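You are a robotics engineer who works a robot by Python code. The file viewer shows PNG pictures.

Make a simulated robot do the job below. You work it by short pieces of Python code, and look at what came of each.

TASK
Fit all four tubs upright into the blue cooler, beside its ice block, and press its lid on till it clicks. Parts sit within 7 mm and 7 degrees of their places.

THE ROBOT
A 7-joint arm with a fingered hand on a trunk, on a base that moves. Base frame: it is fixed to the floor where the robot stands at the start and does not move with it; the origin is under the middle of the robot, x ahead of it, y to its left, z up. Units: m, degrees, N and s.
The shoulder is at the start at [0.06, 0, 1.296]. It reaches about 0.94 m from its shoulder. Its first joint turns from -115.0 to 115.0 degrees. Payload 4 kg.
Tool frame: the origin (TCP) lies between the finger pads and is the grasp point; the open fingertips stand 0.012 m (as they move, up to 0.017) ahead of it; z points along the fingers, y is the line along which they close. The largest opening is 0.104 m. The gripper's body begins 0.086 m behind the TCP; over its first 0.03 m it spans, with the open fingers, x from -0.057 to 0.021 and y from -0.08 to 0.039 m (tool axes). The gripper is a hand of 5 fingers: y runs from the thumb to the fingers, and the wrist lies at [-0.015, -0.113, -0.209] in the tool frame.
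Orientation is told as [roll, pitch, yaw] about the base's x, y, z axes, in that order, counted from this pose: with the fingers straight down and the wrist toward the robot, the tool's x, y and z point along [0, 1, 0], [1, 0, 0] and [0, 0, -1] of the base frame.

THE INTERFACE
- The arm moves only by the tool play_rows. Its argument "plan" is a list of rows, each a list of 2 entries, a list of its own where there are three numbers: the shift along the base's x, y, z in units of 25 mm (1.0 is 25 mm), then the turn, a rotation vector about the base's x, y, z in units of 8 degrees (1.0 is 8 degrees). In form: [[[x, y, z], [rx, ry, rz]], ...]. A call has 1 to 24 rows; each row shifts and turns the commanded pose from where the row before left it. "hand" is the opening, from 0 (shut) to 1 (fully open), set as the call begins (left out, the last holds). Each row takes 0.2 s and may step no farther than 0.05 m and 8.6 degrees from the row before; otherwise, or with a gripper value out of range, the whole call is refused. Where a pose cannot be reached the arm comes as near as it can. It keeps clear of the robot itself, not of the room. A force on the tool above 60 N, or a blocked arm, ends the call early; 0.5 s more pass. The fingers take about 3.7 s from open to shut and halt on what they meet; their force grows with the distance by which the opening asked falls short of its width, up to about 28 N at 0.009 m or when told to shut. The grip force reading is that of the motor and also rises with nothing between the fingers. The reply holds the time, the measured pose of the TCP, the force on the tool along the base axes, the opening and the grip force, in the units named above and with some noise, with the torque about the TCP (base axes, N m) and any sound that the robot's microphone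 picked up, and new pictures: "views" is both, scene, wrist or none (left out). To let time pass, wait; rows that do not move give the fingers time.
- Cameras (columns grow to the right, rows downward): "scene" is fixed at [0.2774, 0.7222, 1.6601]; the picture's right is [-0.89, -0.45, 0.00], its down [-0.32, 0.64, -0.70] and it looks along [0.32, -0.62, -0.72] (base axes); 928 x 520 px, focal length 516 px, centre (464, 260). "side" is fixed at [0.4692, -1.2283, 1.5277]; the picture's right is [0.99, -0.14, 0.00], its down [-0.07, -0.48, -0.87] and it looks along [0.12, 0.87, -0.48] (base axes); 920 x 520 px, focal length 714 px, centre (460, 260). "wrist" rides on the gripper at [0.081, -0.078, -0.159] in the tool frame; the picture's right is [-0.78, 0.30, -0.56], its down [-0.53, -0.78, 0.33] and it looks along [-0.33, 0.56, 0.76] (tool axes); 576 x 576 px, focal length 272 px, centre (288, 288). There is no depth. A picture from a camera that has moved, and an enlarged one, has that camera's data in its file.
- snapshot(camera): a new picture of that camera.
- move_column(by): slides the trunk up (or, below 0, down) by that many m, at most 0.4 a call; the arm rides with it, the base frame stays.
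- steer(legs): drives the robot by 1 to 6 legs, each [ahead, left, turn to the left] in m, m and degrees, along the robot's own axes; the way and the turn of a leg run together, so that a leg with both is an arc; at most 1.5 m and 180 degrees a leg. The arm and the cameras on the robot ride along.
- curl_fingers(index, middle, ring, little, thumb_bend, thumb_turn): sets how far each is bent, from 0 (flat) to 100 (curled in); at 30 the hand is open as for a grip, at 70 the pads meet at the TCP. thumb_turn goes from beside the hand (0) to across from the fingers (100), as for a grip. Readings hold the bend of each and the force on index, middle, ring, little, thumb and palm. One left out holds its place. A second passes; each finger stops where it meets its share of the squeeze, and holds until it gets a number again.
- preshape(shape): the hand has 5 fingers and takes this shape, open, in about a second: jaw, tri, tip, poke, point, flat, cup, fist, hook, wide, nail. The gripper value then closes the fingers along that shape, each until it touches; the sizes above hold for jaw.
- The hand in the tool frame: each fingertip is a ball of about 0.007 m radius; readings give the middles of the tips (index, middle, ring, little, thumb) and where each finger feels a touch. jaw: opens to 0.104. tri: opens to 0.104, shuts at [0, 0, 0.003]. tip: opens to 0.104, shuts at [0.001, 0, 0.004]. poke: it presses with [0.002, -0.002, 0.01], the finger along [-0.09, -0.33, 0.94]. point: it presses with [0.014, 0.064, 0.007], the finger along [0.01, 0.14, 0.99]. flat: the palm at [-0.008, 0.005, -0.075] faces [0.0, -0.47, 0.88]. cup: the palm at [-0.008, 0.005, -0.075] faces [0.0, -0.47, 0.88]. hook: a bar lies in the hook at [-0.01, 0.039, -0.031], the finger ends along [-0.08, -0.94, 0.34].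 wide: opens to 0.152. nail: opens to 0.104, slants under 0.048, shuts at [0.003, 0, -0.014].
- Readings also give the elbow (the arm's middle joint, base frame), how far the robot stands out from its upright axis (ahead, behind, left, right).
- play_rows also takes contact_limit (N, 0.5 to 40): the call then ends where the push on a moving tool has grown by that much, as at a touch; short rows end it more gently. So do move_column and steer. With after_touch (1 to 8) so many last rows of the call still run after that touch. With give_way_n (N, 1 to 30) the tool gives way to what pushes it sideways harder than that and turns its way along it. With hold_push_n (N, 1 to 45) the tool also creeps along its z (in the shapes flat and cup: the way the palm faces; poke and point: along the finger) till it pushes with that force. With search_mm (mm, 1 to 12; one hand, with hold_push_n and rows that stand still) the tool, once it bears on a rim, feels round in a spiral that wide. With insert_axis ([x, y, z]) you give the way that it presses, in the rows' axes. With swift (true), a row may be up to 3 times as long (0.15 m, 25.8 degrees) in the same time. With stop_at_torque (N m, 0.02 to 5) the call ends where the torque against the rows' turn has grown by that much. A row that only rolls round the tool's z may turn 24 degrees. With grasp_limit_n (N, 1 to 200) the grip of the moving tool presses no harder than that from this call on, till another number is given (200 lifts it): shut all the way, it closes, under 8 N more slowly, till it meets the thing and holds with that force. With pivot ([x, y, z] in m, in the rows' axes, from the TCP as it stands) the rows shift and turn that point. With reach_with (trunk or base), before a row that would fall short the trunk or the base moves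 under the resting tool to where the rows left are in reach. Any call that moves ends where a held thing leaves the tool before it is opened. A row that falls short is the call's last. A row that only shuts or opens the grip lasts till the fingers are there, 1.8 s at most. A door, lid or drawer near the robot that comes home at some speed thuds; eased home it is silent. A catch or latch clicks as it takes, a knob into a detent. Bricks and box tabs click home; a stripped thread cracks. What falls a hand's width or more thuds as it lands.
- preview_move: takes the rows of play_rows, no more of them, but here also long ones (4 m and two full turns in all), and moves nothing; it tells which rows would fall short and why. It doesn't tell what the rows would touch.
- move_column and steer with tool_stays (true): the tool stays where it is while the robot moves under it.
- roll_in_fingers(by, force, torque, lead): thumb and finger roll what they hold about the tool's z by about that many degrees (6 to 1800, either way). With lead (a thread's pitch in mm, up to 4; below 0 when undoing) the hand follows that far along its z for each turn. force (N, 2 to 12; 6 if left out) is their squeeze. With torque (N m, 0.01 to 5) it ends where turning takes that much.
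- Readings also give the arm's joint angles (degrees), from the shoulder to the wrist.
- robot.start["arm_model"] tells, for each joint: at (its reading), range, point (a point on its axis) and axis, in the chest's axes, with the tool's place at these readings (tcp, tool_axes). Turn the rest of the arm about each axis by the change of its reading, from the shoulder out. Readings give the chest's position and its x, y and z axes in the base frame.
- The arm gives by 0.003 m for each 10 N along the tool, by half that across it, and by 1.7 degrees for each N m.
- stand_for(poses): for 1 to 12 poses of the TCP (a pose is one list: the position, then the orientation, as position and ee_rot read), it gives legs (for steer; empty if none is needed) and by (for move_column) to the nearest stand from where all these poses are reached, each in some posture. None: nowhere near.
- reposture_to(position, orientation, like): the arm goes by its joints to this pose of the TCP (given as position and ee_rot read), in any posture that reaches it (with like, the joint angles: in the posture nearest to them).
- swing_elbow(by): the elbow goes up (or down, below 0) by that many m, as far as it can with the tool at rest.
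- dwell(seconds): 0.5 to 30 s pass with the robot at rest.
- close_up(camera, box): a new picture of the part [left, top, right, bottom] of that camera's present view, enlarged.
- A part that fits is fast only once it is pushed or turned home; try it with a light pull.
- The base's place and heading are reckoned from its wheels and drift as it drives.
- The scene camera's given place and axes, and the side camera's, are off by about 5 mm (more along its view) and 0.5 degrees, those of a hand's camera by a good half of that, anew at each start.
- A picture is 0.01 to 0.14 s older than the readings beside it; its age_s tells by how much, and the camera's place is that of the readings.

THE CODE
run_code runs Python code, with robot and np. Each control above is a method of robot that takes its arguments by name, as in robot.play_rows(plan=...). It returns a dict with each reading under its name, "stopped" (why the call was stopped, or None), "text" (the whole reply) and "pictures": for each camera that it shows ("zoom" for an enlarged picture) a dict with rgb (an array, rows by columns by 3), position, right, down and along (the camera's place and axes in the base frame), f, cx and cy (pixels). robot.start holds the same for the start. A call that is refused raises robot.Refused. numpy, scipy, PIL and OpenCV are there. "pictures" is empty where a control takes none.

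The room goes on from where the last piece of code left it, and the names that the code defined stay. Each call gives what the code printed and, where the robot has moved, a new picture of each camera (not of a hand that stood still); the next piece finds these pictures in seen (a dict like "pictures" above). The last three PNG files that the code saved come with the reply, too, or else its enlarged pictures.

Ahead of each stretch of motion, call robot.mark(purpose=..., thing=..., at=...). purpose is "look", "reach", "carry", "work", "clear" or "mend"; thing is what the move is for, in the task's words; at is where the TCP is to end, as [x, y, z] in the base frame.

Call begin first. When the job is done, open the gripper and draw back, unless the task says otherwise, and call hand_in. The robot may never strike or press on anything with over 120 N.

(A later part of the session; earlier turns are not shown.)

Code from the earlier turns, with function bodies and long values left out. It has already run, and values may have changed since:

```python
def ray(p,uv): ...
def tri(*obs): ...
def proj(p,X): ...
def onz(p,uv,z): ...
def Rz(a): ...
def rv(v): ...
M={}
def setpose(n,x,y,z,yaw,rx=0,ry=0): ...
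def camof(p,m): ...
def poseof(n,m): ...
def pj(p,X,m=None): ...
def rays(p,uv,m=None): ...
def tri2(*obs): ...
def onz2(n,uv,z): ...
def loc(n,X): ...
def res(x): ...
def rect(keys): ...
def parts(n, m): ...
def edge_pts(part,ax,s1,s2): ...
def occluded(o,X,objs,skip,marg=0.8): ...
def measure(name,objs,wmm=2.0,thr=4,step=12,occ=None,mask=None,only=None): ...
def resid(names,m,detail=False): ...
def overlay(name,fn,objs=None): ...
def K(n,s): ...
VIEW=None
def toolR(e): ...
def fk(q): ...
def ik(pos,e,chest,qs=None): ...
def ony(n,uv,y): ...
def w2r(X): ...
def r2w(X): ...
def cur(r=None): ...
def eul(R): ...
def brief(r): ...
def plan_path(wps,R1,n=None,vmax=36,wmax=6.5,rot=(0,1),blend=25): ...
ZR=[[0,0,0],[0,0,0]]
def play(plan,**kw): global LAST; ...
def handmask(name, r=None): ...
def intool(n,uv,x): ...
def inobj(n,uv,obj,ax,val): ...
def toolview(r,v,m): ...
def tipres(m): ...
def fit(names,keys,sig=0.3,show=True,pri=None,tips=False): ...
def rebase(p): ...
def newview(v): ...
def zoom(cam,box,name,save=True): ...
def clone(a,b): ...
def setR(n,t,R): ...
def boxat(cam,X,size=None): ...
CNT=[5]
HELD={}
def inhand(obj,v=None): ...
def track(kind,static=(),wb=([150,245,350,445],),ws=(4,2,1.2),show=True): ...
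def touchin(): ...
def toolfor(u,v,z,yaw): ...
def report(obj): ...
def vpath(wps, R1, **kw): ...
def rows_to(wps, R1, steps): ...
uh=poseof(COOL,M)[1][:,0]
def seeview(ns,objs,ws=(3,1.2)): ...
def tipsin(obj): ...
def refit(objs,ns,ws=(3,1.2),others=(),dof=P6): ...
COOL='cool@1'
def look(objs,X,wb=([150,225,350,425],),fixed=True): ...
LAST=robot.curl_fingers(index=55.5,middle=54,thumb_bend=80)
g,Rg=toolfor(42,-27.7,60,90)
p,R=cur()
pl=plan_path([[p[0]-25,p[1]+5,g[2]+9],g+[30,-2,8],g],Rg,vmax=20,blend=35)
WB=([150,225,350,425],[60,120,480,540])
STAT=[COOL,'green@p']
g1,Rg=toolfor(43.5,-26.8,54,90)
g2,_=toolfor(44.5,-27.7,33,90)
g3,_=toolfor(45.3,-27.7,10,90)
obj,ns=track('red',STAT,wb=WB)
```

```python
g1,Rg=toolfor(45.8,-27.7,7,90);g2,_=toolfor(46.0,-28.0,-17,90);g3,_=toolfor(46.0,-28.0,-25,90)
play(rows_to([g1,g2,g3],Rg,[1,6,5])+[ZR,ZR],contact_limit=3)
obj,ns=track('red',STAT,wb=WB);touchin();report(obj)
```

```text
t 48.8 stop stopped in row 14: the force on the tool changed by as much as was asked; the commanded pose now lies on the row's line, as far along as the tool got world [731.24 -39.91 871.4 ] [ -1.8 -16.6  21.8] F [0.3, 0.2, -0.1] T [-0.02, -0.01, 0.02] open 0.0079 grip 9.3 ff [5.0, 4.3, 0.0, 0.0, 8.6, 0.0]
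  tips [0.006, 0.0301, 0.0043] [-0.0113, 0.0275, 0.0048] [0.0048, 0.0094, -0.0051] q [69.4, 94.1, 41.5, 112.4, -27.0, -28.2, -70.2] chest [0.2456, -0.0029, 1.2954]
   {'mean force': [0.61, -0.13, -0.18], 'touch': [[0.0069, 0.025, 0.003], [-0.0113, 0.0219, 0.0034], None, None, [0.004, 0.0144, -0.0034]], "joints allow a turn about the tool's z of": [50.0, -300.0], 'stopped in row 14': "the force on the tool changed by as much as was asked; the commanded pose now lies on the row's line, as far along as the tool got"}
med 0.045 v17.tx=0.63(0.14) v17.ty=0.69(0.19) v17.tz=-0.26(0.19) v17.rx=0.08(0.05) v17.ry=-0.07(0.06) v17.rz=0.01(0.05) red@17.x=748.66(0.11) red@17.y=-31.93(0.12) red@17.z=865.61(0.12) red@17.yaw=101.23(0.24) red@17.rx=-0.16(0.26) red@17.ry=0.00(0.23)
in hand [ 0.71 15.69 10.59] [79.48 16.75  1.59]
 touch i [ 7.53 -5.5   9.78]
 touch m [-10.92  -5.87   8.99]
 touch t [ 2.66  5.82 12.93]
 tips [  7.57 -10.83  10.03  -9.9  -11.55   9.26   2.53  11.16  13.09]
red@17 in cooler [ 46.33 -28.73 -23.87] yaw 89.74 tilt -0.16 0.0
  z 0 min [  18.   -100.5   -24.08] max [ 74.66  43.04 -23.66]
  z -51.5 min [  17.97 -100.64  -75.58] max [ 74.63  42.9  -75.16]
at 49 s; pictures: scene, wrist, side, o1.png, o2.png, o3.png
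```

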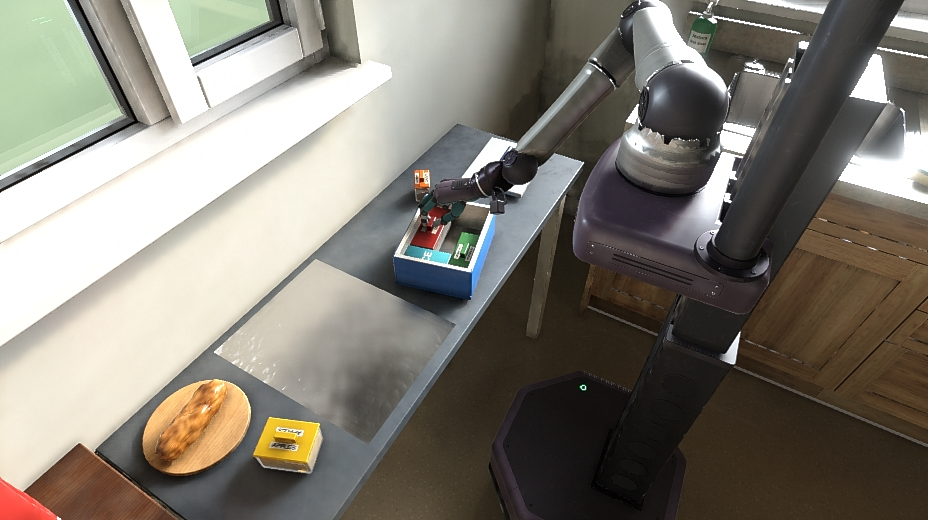

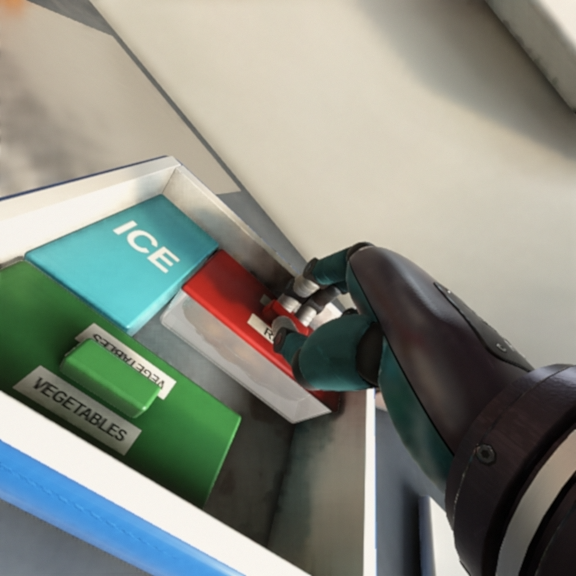

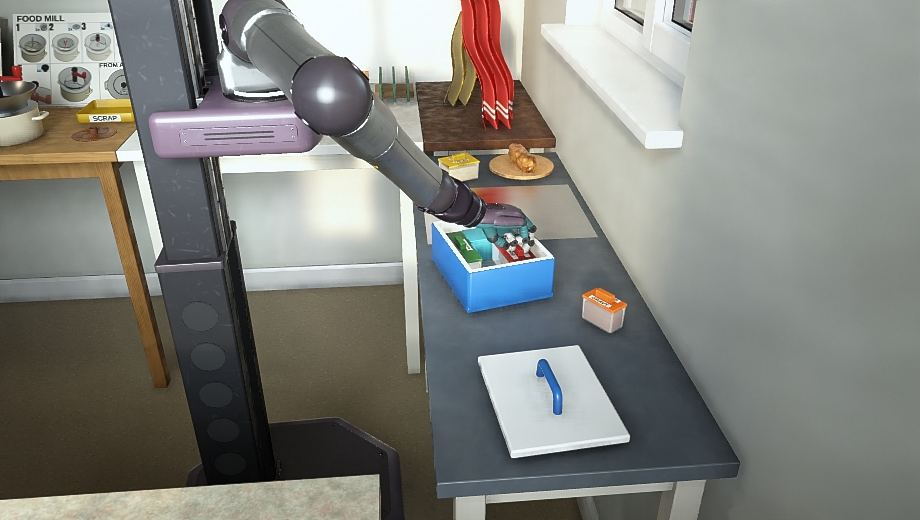

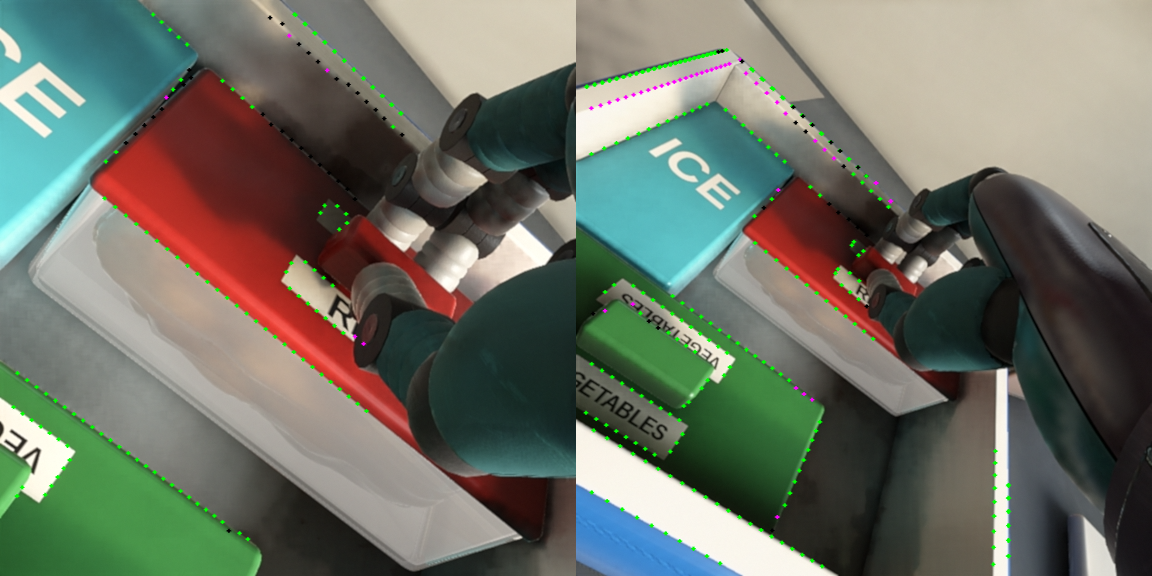

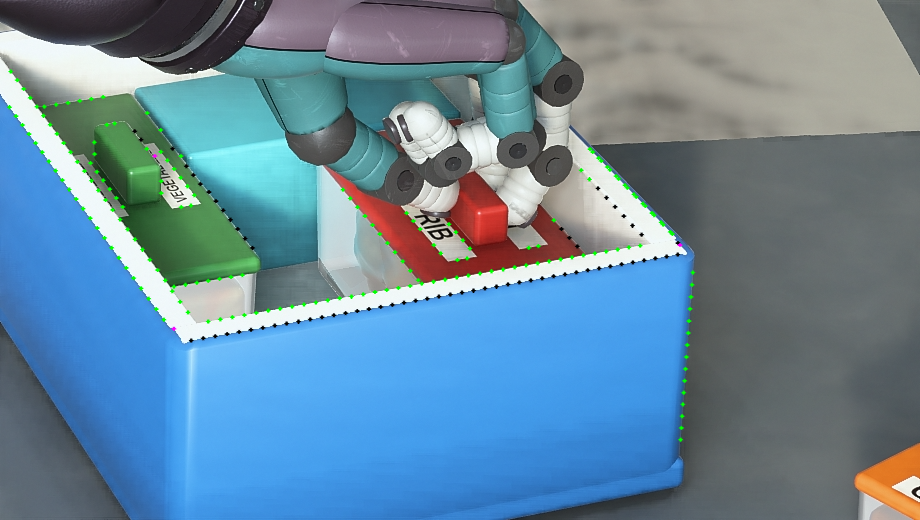

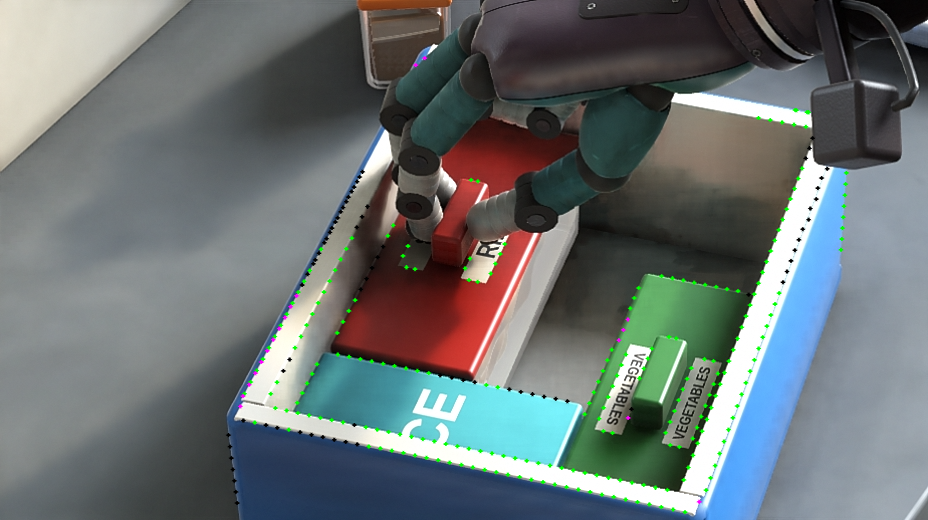

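```python
print(LAST['bend']);RED=obj
p,R=cur()
robot.mark(purpose='clear',thing='red rib tub',at=(w2r(p+[0,0,40])/1000).round(4).tolist())
LAST=robot.curl_fingers(index=49.5,middle=52.8,thumb_bend=76.8);brief(LAST);print(LAST['bend']);touchin()
```

```text
[52.0, 55.0, 95.0, 96.0, 80.0, 100.0]
t 50.4 stop None world [731.73 -38.31 870.4 ] [ -1.8 -16.6  21.8] F [-3.1, -1.4, -0.8] T [0.0, -0.05, -0.03] open 0.0123 grip 1.4 ff [0.1, 2.5, 0.0, 0.0, 0.6, 0.1]
  tips [0.0059, 0.0344, 0.0042] [-0.0109, 0.0293, 0.0029] [0.0056, 0.0063, -0.0029] q [69.4, 94.2, 41.5, 112.4, -27.1, -28.2, -70.2] chest [0.2452, -0.0031, 1.2954]
   {'mean force': [0.12, 0.0, 3.91], 'touch': [None, [-0.0125, 0.0497, -0.0042], None, None, [0.0056, 0.0143, -0.0007]]}
[49.0, 53.0, 95.0, 96.0, 79.0, 100.0]
 touch m [ -7.43 -30.06  24.31]
 touch t [ 4.28  5.42 10.27]
 tips [  8.22 -14.87  11.37  -9.24 -12.63  11.59   2.83  13.58  10.07]
at 50 s; pictures: scene, wrist, side
```

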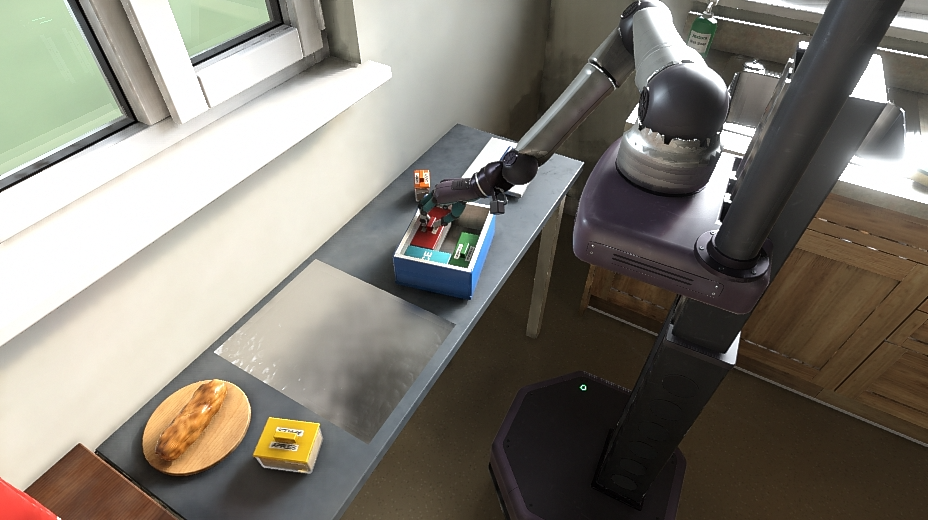

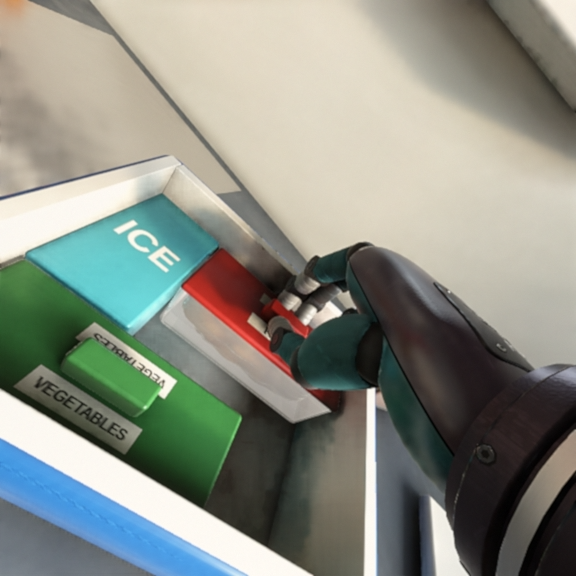

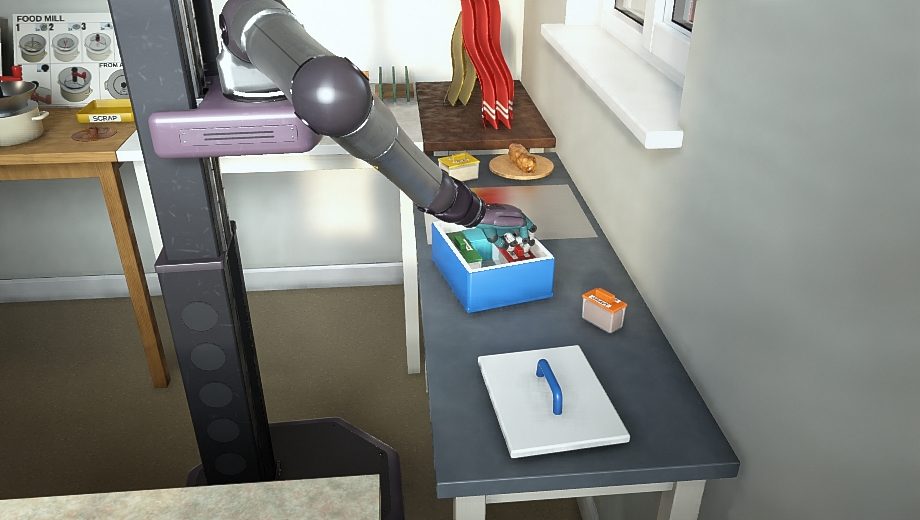

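```python
p,R=cur();t,_=poseof('orange@0',M)
play(plan_path([p-uh*.8+[0,0,38]],None,n=4))
robot.mark(purpose='reach',thing='orange gravy tub',at=(w2r(t+[0,0,13])/1000).round(4).tolist())
p,R=cur()
pl=plan_path([p+[20,-22,22],t+[-45,50,75],t+[0,0,42]],toolR([0,-1,M['orange@0.yaw']-90]),vmax=30)
print(robot.preview_move(plan=pl)['text'])
play(pl,hand=0.27);print(LAST['shape'],LAST['bend'])
look(['orange@0'],t+[0,0,25],fixed=False)
def coolviews():
    CNT[0]+=1;k=CNT[0];tc=poseof(COOL,M)[0]
    zoom('side',boxat('side',tc-[0,0,15]),f'side{k}',0);zoom('scene',boxat('scene',tc-[0,0,15]),f'scene{k}',0);return [f'side{k}',f'scene{k}']
clone(RED,'red@p');ns=coolviews();refit(['green@p','red@p',COOL],ns);report('green@p');report('red@p');overlay(ns[1],'o2.png');
```

```text
t 51.2 stop stopped in row 2: the held thing left the tool; the commanded pose is now the measured one world [731.24 -39.91 883.3 ] [ -1.8 -16.6  21.8] F [0.1, 0.2, -0.3] T [-0.03, -0.02, 0.02] open 0.0231 grip 0.0 ff [0.0, 0.0, 0.1, 0.0, 0.1, 0.1]
  tips [0.0059, 0.0344, 0.0042] [-0.0124, 0.0283, 0.0051] [0.0013, -0.0047, -0.0001] q [69.2, 92.0, 41.9, 114.0, -25.7, -28.4, -69.8] chest [0.2454, -0.0029, 1.2954]
   {"joints allow a turn about the tool's z of": [60.0, -300.0], 'stopped in row 2': 'the held thing left the tool; the commanded pose is now the measured one'}
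every row is in reach
fingertips at the last pose, as now bent (base frame): [[0.898, -0.175, 0.889], [0.903, -0.193, 0.888], [0.878, -0.224, 0.947], [0.883, -0.235, 0.954], [0.868, -0.2, 0.892]]
t 54.9 stop None world [ 872.39 -193.21  893.5 ] [-0.  -1.  31.7] F [0.8, -0.6, 0.3] T [0.0, -0.01, 0.02] open 0.0274 grip 0.0 ff [0.0, 0.0, 0.0, 0.0, 0.0, 0.0]
  tips [0.0087, 0.0207, 0.0048] [-0.0078, 0.0208, 0.0051] [-0.0002, -0.0223, 0.0032] q [55.1, 86.2, 45.9, 68.6, -20.3, 23.5, -66.2] chest [0.2471, -0.0035, 1.2957]
   {"joints allow a turn about the tool's z of": [80.0, -70.0]}
tri [59.0, 59.0, 95.0, 96.0, 59.0, 100.0]
med 0.03 v18.tx=0.79(0.39) v18.ty=0.67(0.33) v18.tz=0.43(0.70) v18.rx=0.01(0.08) v18.ry=-0.02(0.08) v18.rz=0.02(0.08)
tips in orange@0 [ 12.17 -23.3   39.18  -4.33 -23.42  38.89   3.23  19.71  40.02]
med 0.043 green@p.x=641.52(0.07) green@p.y=10.78(0.11) green@p.z=865.55(0.09) green@p.yaw=101.22(0.20) green@p.rx=-0.03(0.12) green@p.ry=-0.20(0.34) red@p.x=748.39(0.08) red@p.y=-31.33(0.14) red@p.z=865.49(0.10) red@p.yaw=100.94(0.13) red@p.rx=-0.06(0.13) red@p.ry=0.28(0.23) cool@1.x=697.49(0.07) cool@1.y=-13.01(0.10) cool@1.z=889.48(0.07) cool@1.yaw=11.48(0.05)
green@p in cooler [-50.12  34.46 -23.93] yaw 89.74 tilt -0.03 -0.2
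  z 0 min [-74.51 -29.85 -24.08] max [-25.73  98.76 -23.77]
  z -51.5 min [-74.34 -29.91 -75.58] max [-25.56  98.7  -75.27]
red@p in cooler [ 46.24 -28.08 -23.99] yaw 89.46 tilt -0.06 0.28
  z 0 min [ 17.56 -99.98 -24.13] max [ 74.91  43.82 -23.84]
  z -51.5 min [ 17.31 -99.98 -75.63] max [ 74.66  43.82 -75.34]
at 55 s; pictures: scene, wrist, side, o1.png, o2.png
```

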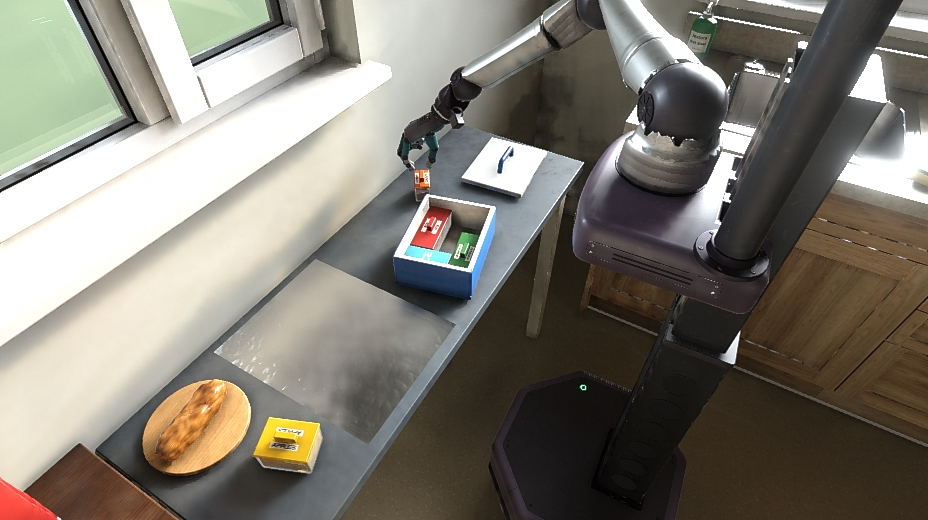

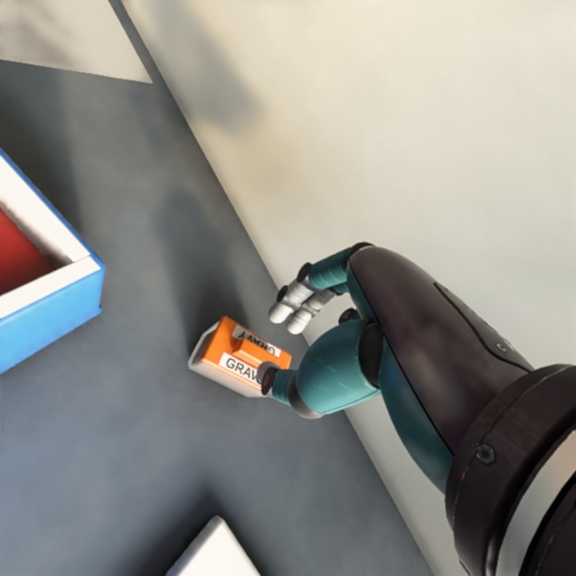

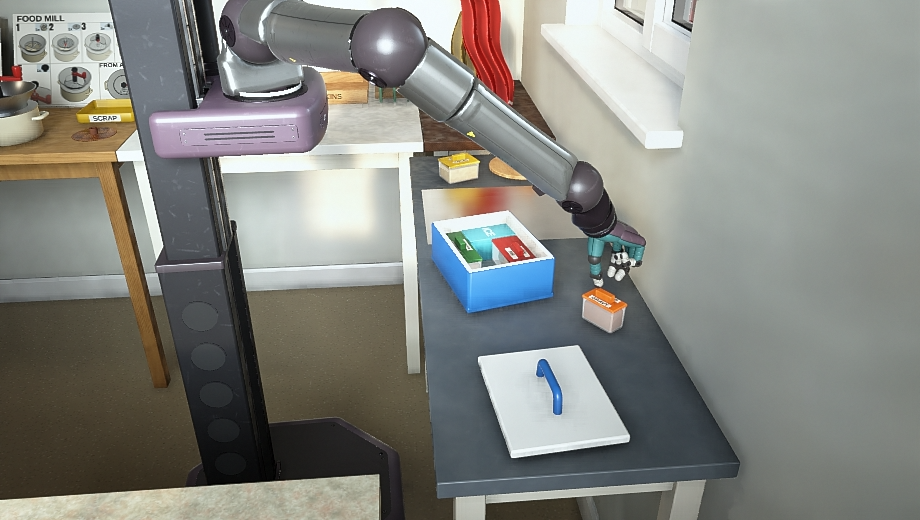

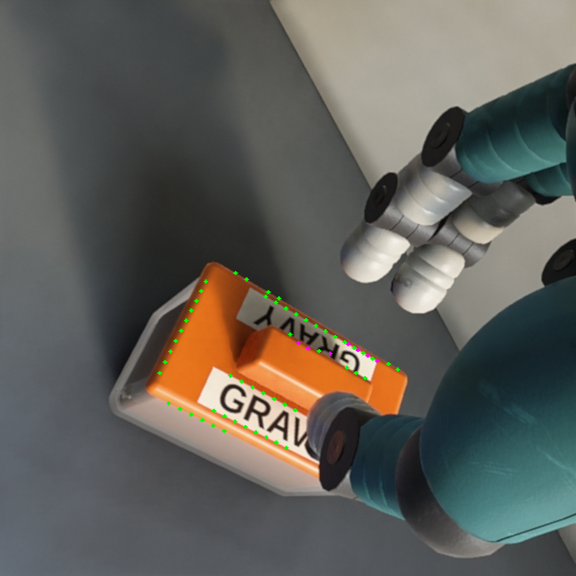

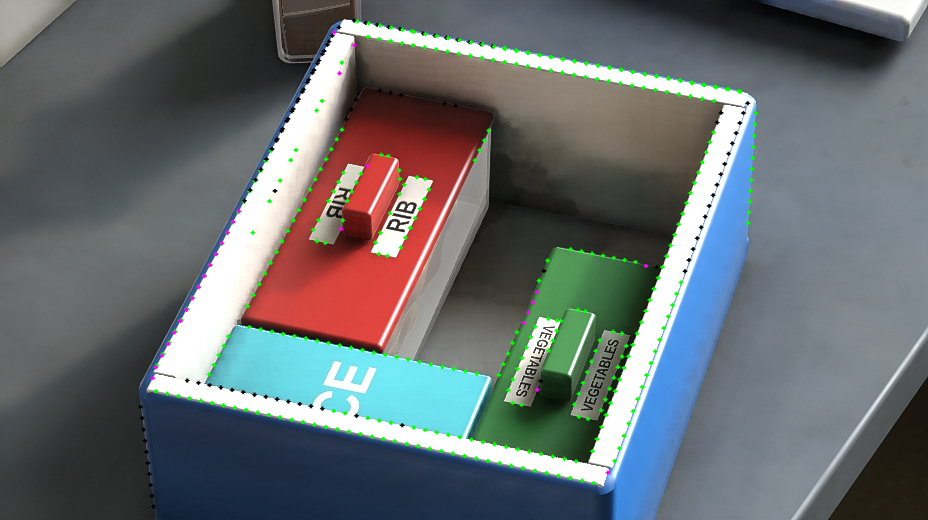

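```python
t,R=poseof('orange@0',M);Rg=toolR([0,-2,M['orange@0.yaw']-90])
g=t+[0,0,9.0]-Rg@[0,-0.4,4]
r=play(vpath([g+[0,0,16],g],Rg,n=6,rot=(0,.55),blend=6),contact_limit=5)
look(['orange@0'],t,fixed=False)
tv,Rv=toolview(LAST,VIEW,M);err=loc('orange@0',tv)-loc('orange@0',g);print(err)
if r['stopped'] is None and abs(err[1])<1.8 and abs(err[2])<1.5:
    play([ZR],hand=0,grasp_limit_n=14);print(LAST['bend'])
    tv,Rv=toolview(LAST,VIEW,M);HELD['t']=(t-tv)@Rv;HELD['R']=Rv.T@R
    obj,ns=track('orange',wb=([180,275,330,425],),ws=(3,1.2));touchin()
```

```text
t 56.9 stop None world [ 872.91 -200.5   861.2 ] [ 0.1 -2.1 31.6] F [0.1, 0.2, 0.4] T [-0.02, -0.01, 0.02] open 0.0274 grip 0.0 ff [0.0, 0.0, 0.0, 0.0, 0.0, 0.0]
  tips [0.0087, 0.0207, 0.0048] [-0.0078, 0.0208, 0.0051] [-0.0002, -0.0223, 0.0032] q [55.9, 91.8, 47.5, 64.6, -20.8, 23.7, -70.4] chest [0.2471, -0.0035, 1.2957]
   {"joints allow a turn about the tool's z of": [80.0, -60.0]}
med 0.027 v20.tx=1.35(0.42) v20.ty=1.07(0.28) v20.tz=0.71(0.70) v20.rx=0.01(0.08) v20.ry=-0.03(0.08) v20.rz=0.02(0.08)
tips in orange@0 [  5.7  -20.73   7.6  -10.8  -20.83   7.27  -3.17  22.31   7.59]
[-2.99  0.4  -1.4 ]
t 58.6 stop None world [ 872.71 -200.8   860.9 ] [ 0.1 -2.1 31.6] F [0.2, -0.9, 0.0] T [0.01, 0.01, -0.04] open 0.0158 grip 13.7 ff [3.1, 9.4, 0.0, 0.1, 10.4, 0.0]
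  tips [0.0092, 0.0127, 0.0018] [-0.0085, 0.0123, 0.0033] [0.0006, -0.0174, 0.0042] q [55.8, 91.8, 47.4, 64.7, -20.8, 23.6, -70.3] chest [0.2471, -0.0036, 1.2957]
   {'mean force': [0.21, -0.14, 0.19], 'touch': [[0.008, 0.0071, 0.0027], [-0.0089, 0.0082, 0.0048], None, None, [-0.0061, -0.0182, 0.0111]], "joints allow a turn about the tool's z of": [80.0, -60.0]}
[68.0, 67.0, 99.0, 100.0, 62.0, 100.0]
med 0.038 v21.tx=1.02(0.41) v21.ty=0.72(0.29) v21.tz=0.30(0.65) v21.rx=0.01(0.08) v21.ry=-0.02(0.08) v21.rz=0.01(0.08) orange@21.x=872.75(0.10) orange@21.y=-196.23(0.12) orange@21.z=850.71(0.08) orange@21.yaw=122.86(0.26) orange@21.rx=0.59(0.25) orange@21.ry=-0.97(0.27)
in hand [ 3.77  0.72 10.56] [91.25  0.99 -0.1 ]
 touch i [ 4.08 -6.34  7.98]
 touch m [-12.84  -7.1    5.87]
 touch t [-9.45 19.12 -0.88]
 tips [  5.16 -11.94   8.98 -12.53 -11.19   7.44  -2.78  18.29   6.05]
at 59 s; pictures: scene, wrist, side, o1.png, o2.png, o3.png
```

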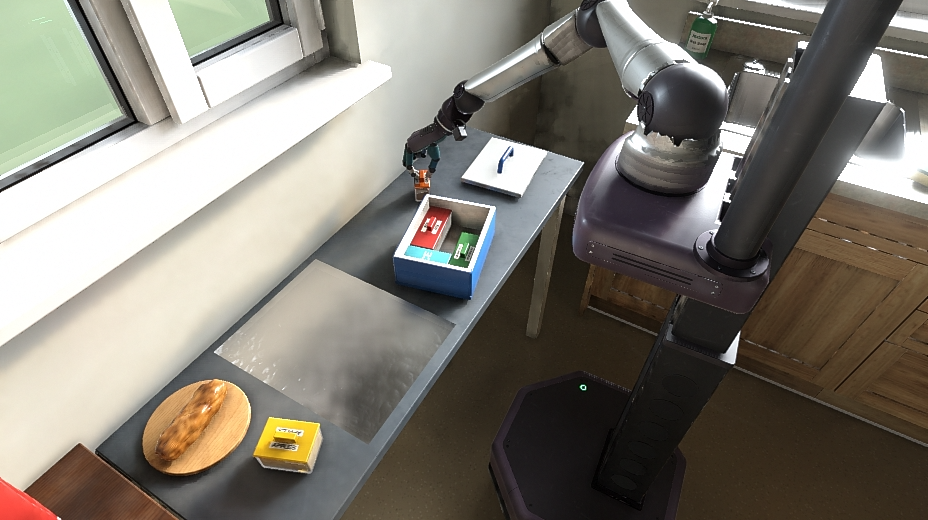

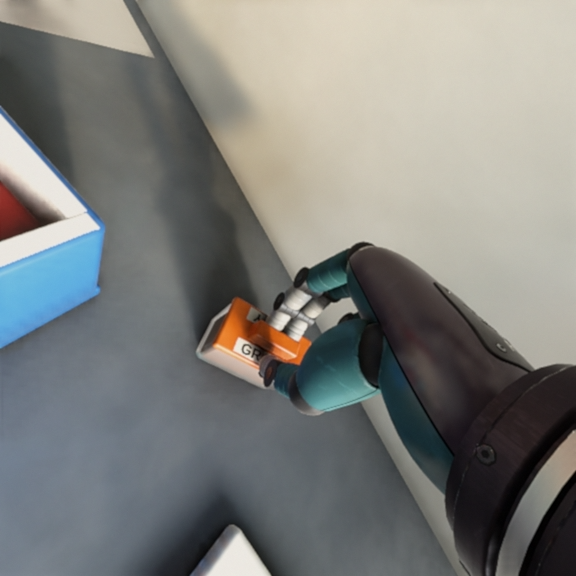

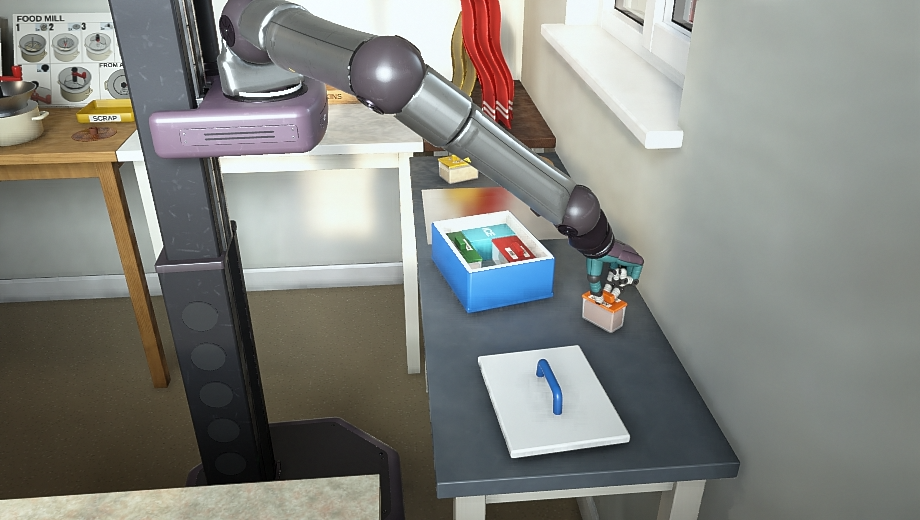

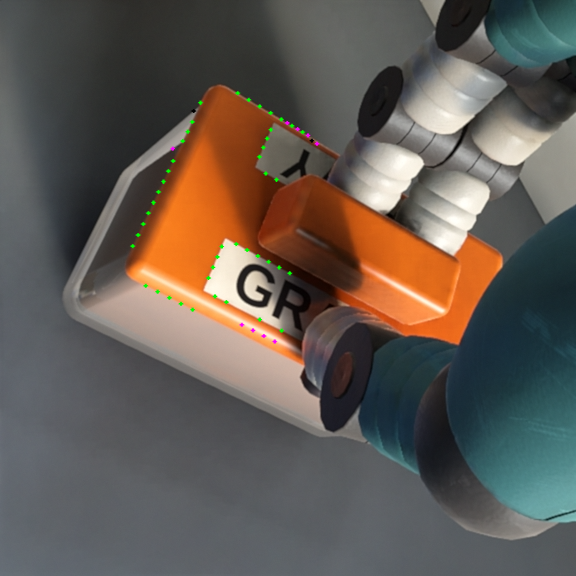

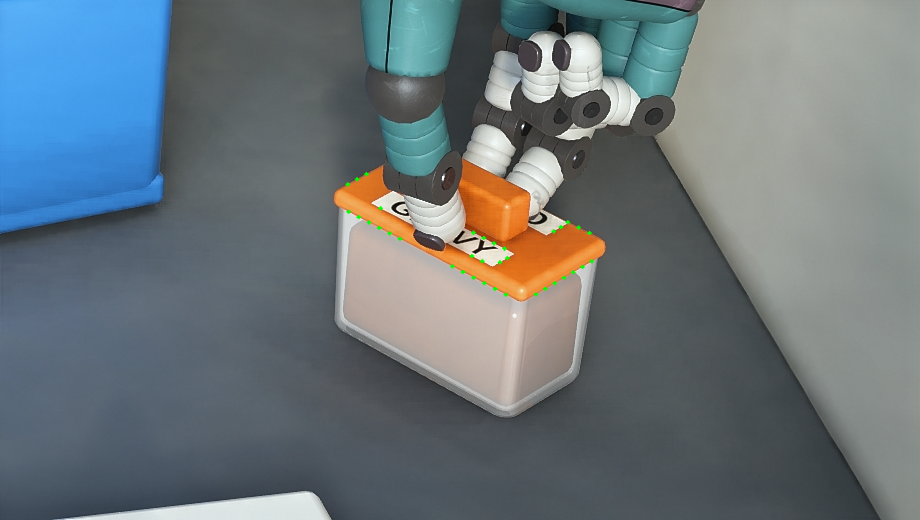

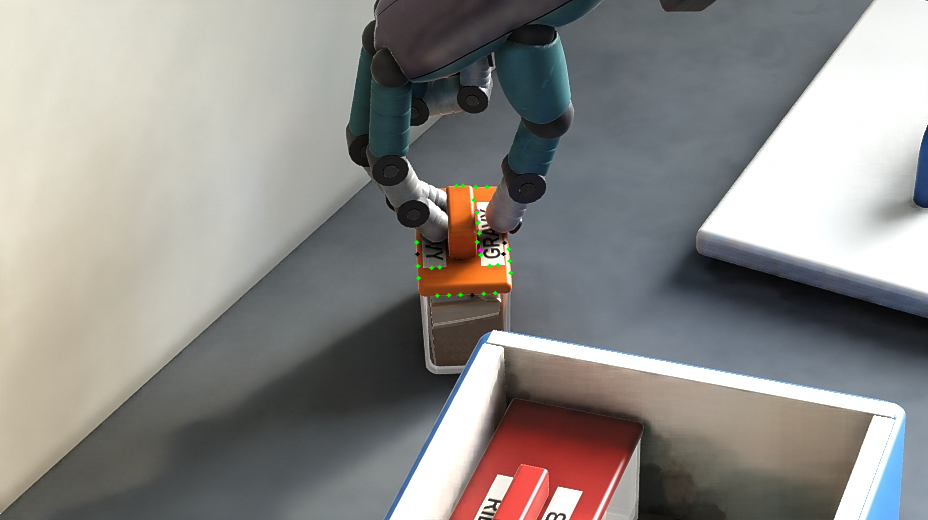

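```python
t,R=poseof(obj,M);xh=R[:,0]
robot.mark(purpose='mend',thing='orange gravy tub',at=(w2r(t+[0,0,13.5])/1000).round(4).tolist())
d=(xh*2.2+[0,0,3.0])/2/25
play([ZR,ZR]+[[d.tolist(),[0,0,0]]]*2,hand=0.24)
look(['orange@0'],t,fixed=False)
```

```text
t 60.5 stop None world [ 871.8  -197.11  865.  ] [ 0.1 -2.1 31.6] F [0.9, -0.3, 0.0] T [0.0, 0.04, 0.0] open 0.025 grip 0.1 ff [0.1, 0.1, 0.0, 0.0, 0.0, 0.0]
  tips [0.0089, 0.019, 0.0046] [-0.0083, 0.0201, 0.0047] [-0.0007, -0.02, 0.0034] q [56.0, 91.2, 47.3, 65.7, -20.7, 23.2, -69.9] chest [0.247, -0.0035, 1.2957]
   {"joints allow a turn about the tool's z of": [80.0, -60.0]}
med 0.113 v22.tx=0.55(0.46) v22.ty=-0.78(0.30) v22.tz=0.10(0.75) v22.rx=-0.00(0.08) v22.ry=-0.01(0.08) v22.rz=-0.03(0.08)
tips in orange@0 [  8.13 -18.08  10.89  -9.07 -19.16  10.8   -1.41  20.95  10.64]
at 61 s; pictures: scene, wrist, side, o1.png
```

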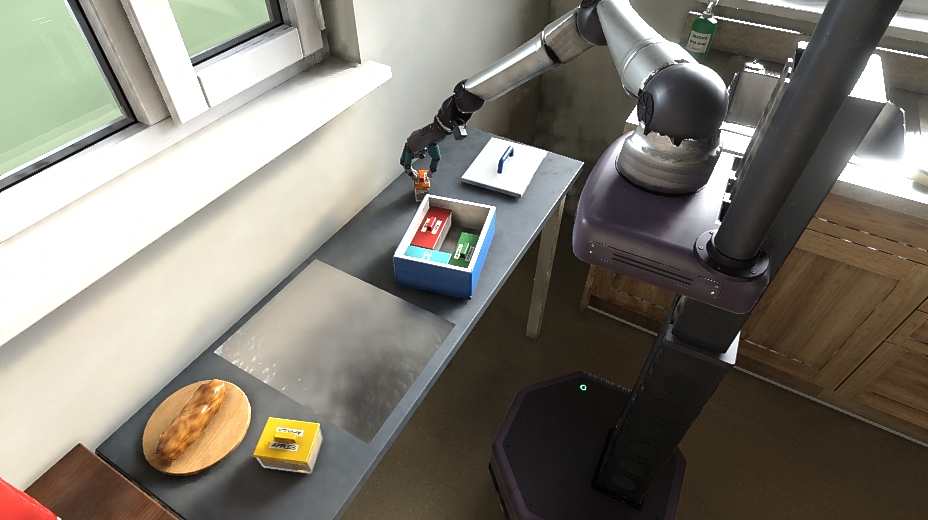

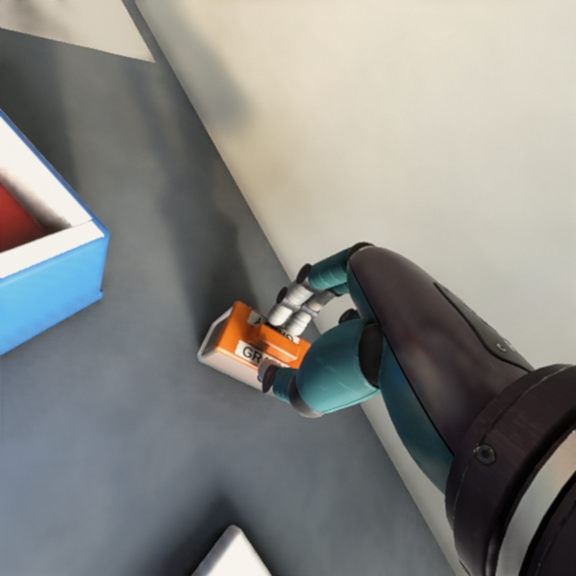

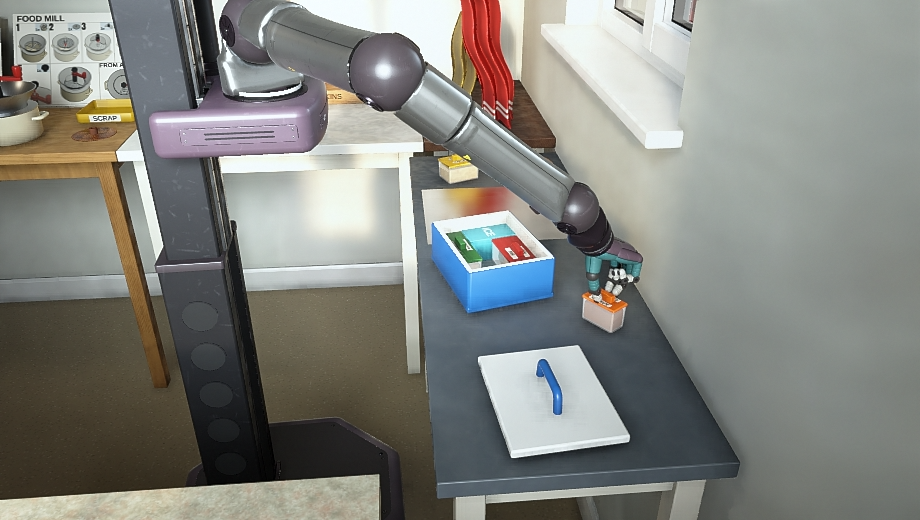

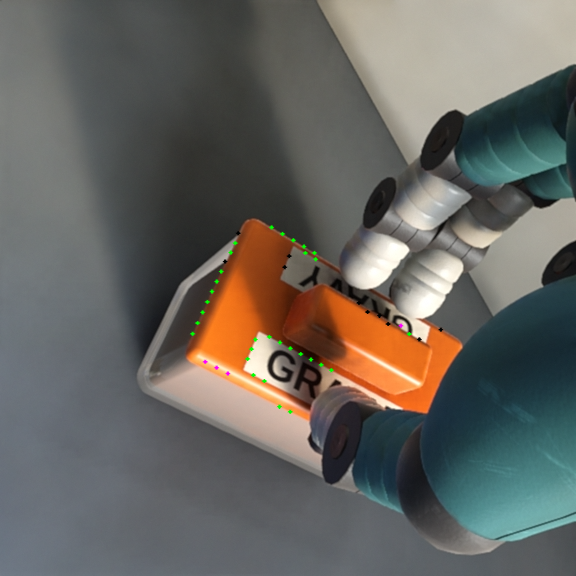

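```python
play([[[0,0,-0.03],[0,0,0]]]+[ZR]*5,hand=0,grasp_limit_n=13);print(LAST['bend'])
t,R=poseof(obj,M);tv,Rv=toolview(LAST,VIEW,M);HELD['t']=(t-tv)@Rv;HELD['R']=Rv.T@R
obj,ns=track('orange',wb=([180,275,330,425],),ws=(3,1.2));touchin()
```

```text
t 62.8 stop None world [ 871.9  -197.61  863.4 ] [ 0.1 -2.1 31.6] F [-0.2, 0.5, 0.4] T [-0.01, 0.01, -0.03] open 0.0066 grip 12.8 ff [6.7, 6.1, 0.0, 0.0, 12.8, 0.0]
  tips [0.0089, 0.0094, 0.0042] [-0.0096, 0.0098, 0.0047] [0.0011, -0.0124, 0.0031] q [55.9, 91.3, 47.3, 65.5, -20.8, 23.2, -70.0] chest [0.2472, -0.0036, 1.2957]
   {'mean force': [0.12, -0.04, 0.05], 'touch': [[0.0082, 0.0047, 0.0036], [-0.0091, 0.0052, 0.0035], None, None, [-0.0003, -0.0068, 0.0035]], "joints allow a turn about the tool's z of": [80.0, -60.0]}
[68.0, 68.0, 100.0, 100.0, 67.0, 100.0]
med 0.043 v23.tx=1.08(0.39) v23.ty=0.05(0.30) v23.tz=0.13(0.63) v23.rx=-0.00(0.08) v23.ry=-0.02(0.08) v23.rz=0.00(0.08) orange@23.x=871.71(0.10) orange@23.y=-197.39(0.14) orange@23.z=850.43(0.09) orange@23.yaw=123.25(0.27) orange@23.rx=-0.11(0.27) orange@23.ry=-0.01(0.25)
in hand [ 0.82 -1.53 13.09] [91.65  2.17 -0.18]
 touch i [ 7.18 -6.07  9.75]
 touch m [-10.13  -6.07   9.81]
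 touch t [-0.99  5.66  9.38]
 tips [  7.74 -10.81   9.33 -10.76 -10.7    8.78   0.57  11.23   9.58]
at 63 s; pictures: scene, wrist, side, o1.png, o2.png, o3.png
```

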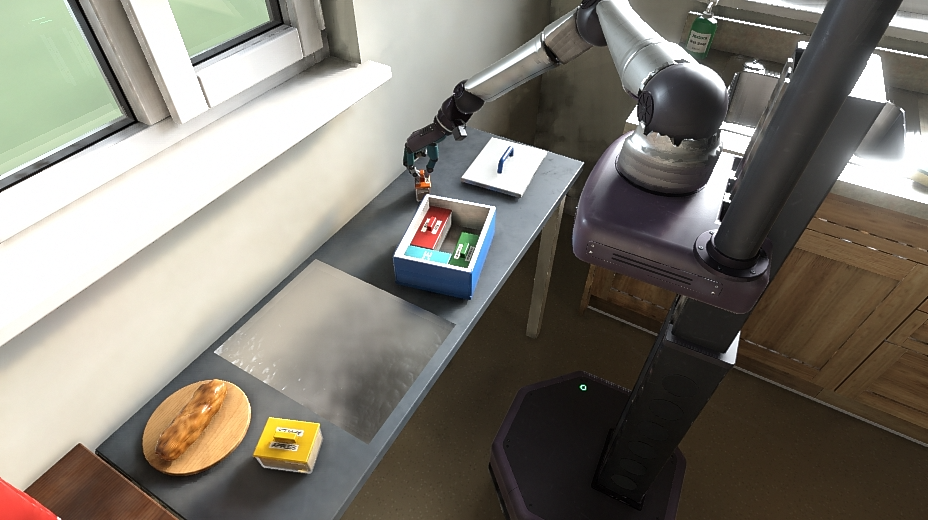

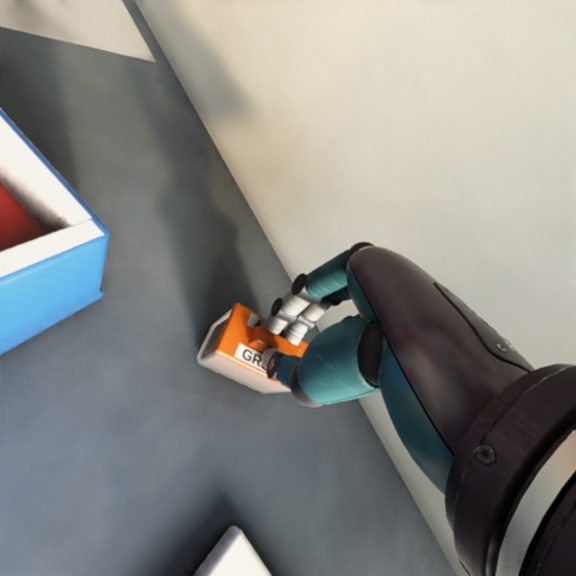

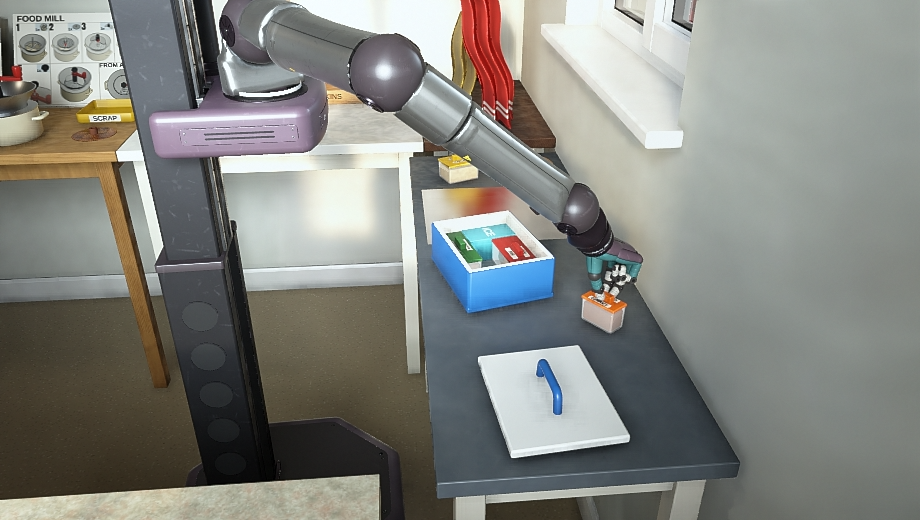

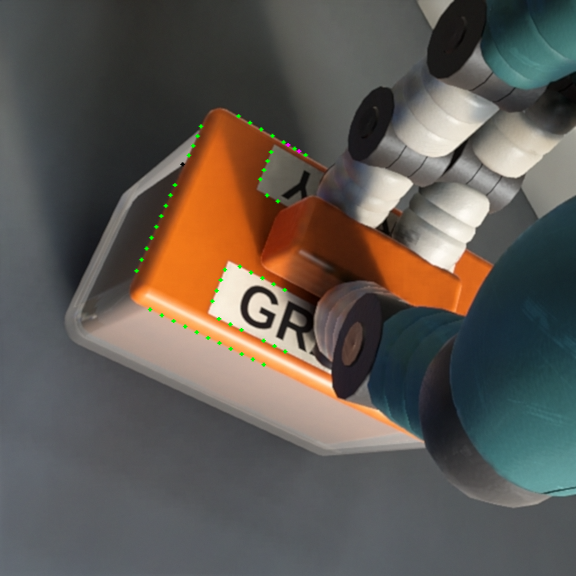

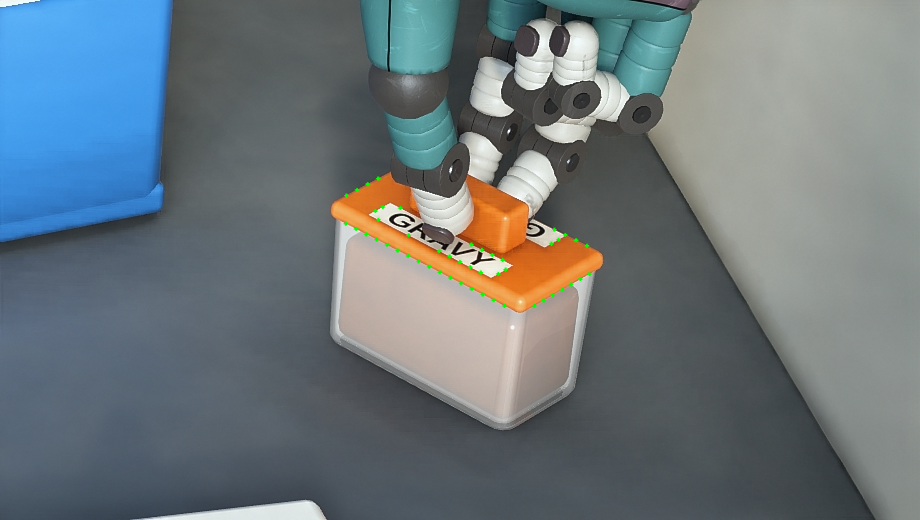

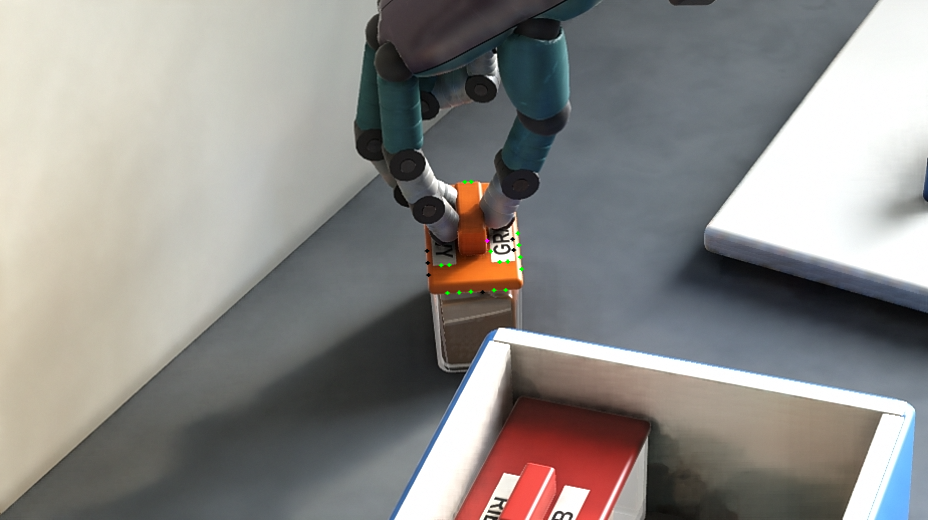

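```python
robot.mark(purpose='carry',thing='orange gravy tub',at=(w2r(toolfor(-3.9,7.2,-24,90)[0])/1000).round(4).tolist())
g,Rg=toolfor(-3.9,6.5,46,90);p,R=cur()
pl=plan_path([[p[0]-15,p[1]+15,g[2]+26],g+[18,-20,26],g],Rg,vmax=28,blend=35)
print(len(pl),robot.preview_move(plan=pl)['text'])
r=play(pl)
STAT=[COOL,'green@p','red@p'];WB=([170,265,340,435],[60,160,440,540])
obj,ns=track('orange',STAT,wb=WB);touchin();report(obj)
```

```text
16 every row is in reach
fingertips at the last pose, as now bent (base frame): [[0.699, -0.001, 0.946], [0.703, -0.019, 0.946], [0.688, -0.037, 1.013], [0.689, -0.048, 1.019], [0.68, -0.013, 0.946]]
t 66.7 stop None world [692.02  -7.65 949.5 ] [ 0.  -2.2  9.7] F [0.0, 0.6, -0.9] T [-0.02, -0.01, 0.02] open 0.0072 grip 13.1 ff [6.9, 6.2, 0.1, 0.0, 13.3, 0.1]
  tips [0.0089, 0.0094, 0.0042] [-0.0098, 0.0093, 0.0024] [0.0011, -0.0124, 0.0031] q [41.1, 61.1, 31.2, 128.2, 3.1, -37.0, -45.1] chest [0.247, -0.0017, 1.2969]
   {'touch': [[0.01, 0.0052, 0.0041], [-0.0089, 0.0052, 0.0031], None, None, [0.0005, -0.0071, 0.0032]], "joints allow a turn about the tool's z of": [350.0, -220.0]}
med 0.055 v24.tx=0.01(0.22) v24.ty=0.48(0.29) v24.tz=1.20(0.20) v24.rx=0.03(0.06) v24.ry=-0.02(0.05) v24.rz=0.05(0.05) orange@24.x=691.14(0.11) orange@24.y=-6.72(0.15) orange@24.z=937.16(0.11) orange@24.yaw=100.57(0.24) orange@24.rx=-1.05(0.31) orange@24.ry=0.18(0.32)
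in hand [ 0.44 -1.46 13.49] [90.86  2.58 -1.03]
 touch i [ 9.29 -6.37  9.85]
 touch m [-9.62 -6.05 10.51]
 touch t [-0.04  6.1  10.03]
 tips [  8.13 -10.55   9.92 -10.59 -10.1   11.38   0.64  11.39   9.9 ]
orange@24 in cooler [-4.97  7.43 47.68] yaw 89.09 tilt -1.05 0.18
  z 0 min [-25.63 -29.55  46.91] max [15.69 44.42 48.45]
  z -51.5 min [-25.97 -30.44  -4.58] max [15.35 43.53 -3.04]
at 67 s; pictures: scene, wrist, side, o1.png, o2.png, o3.png
```

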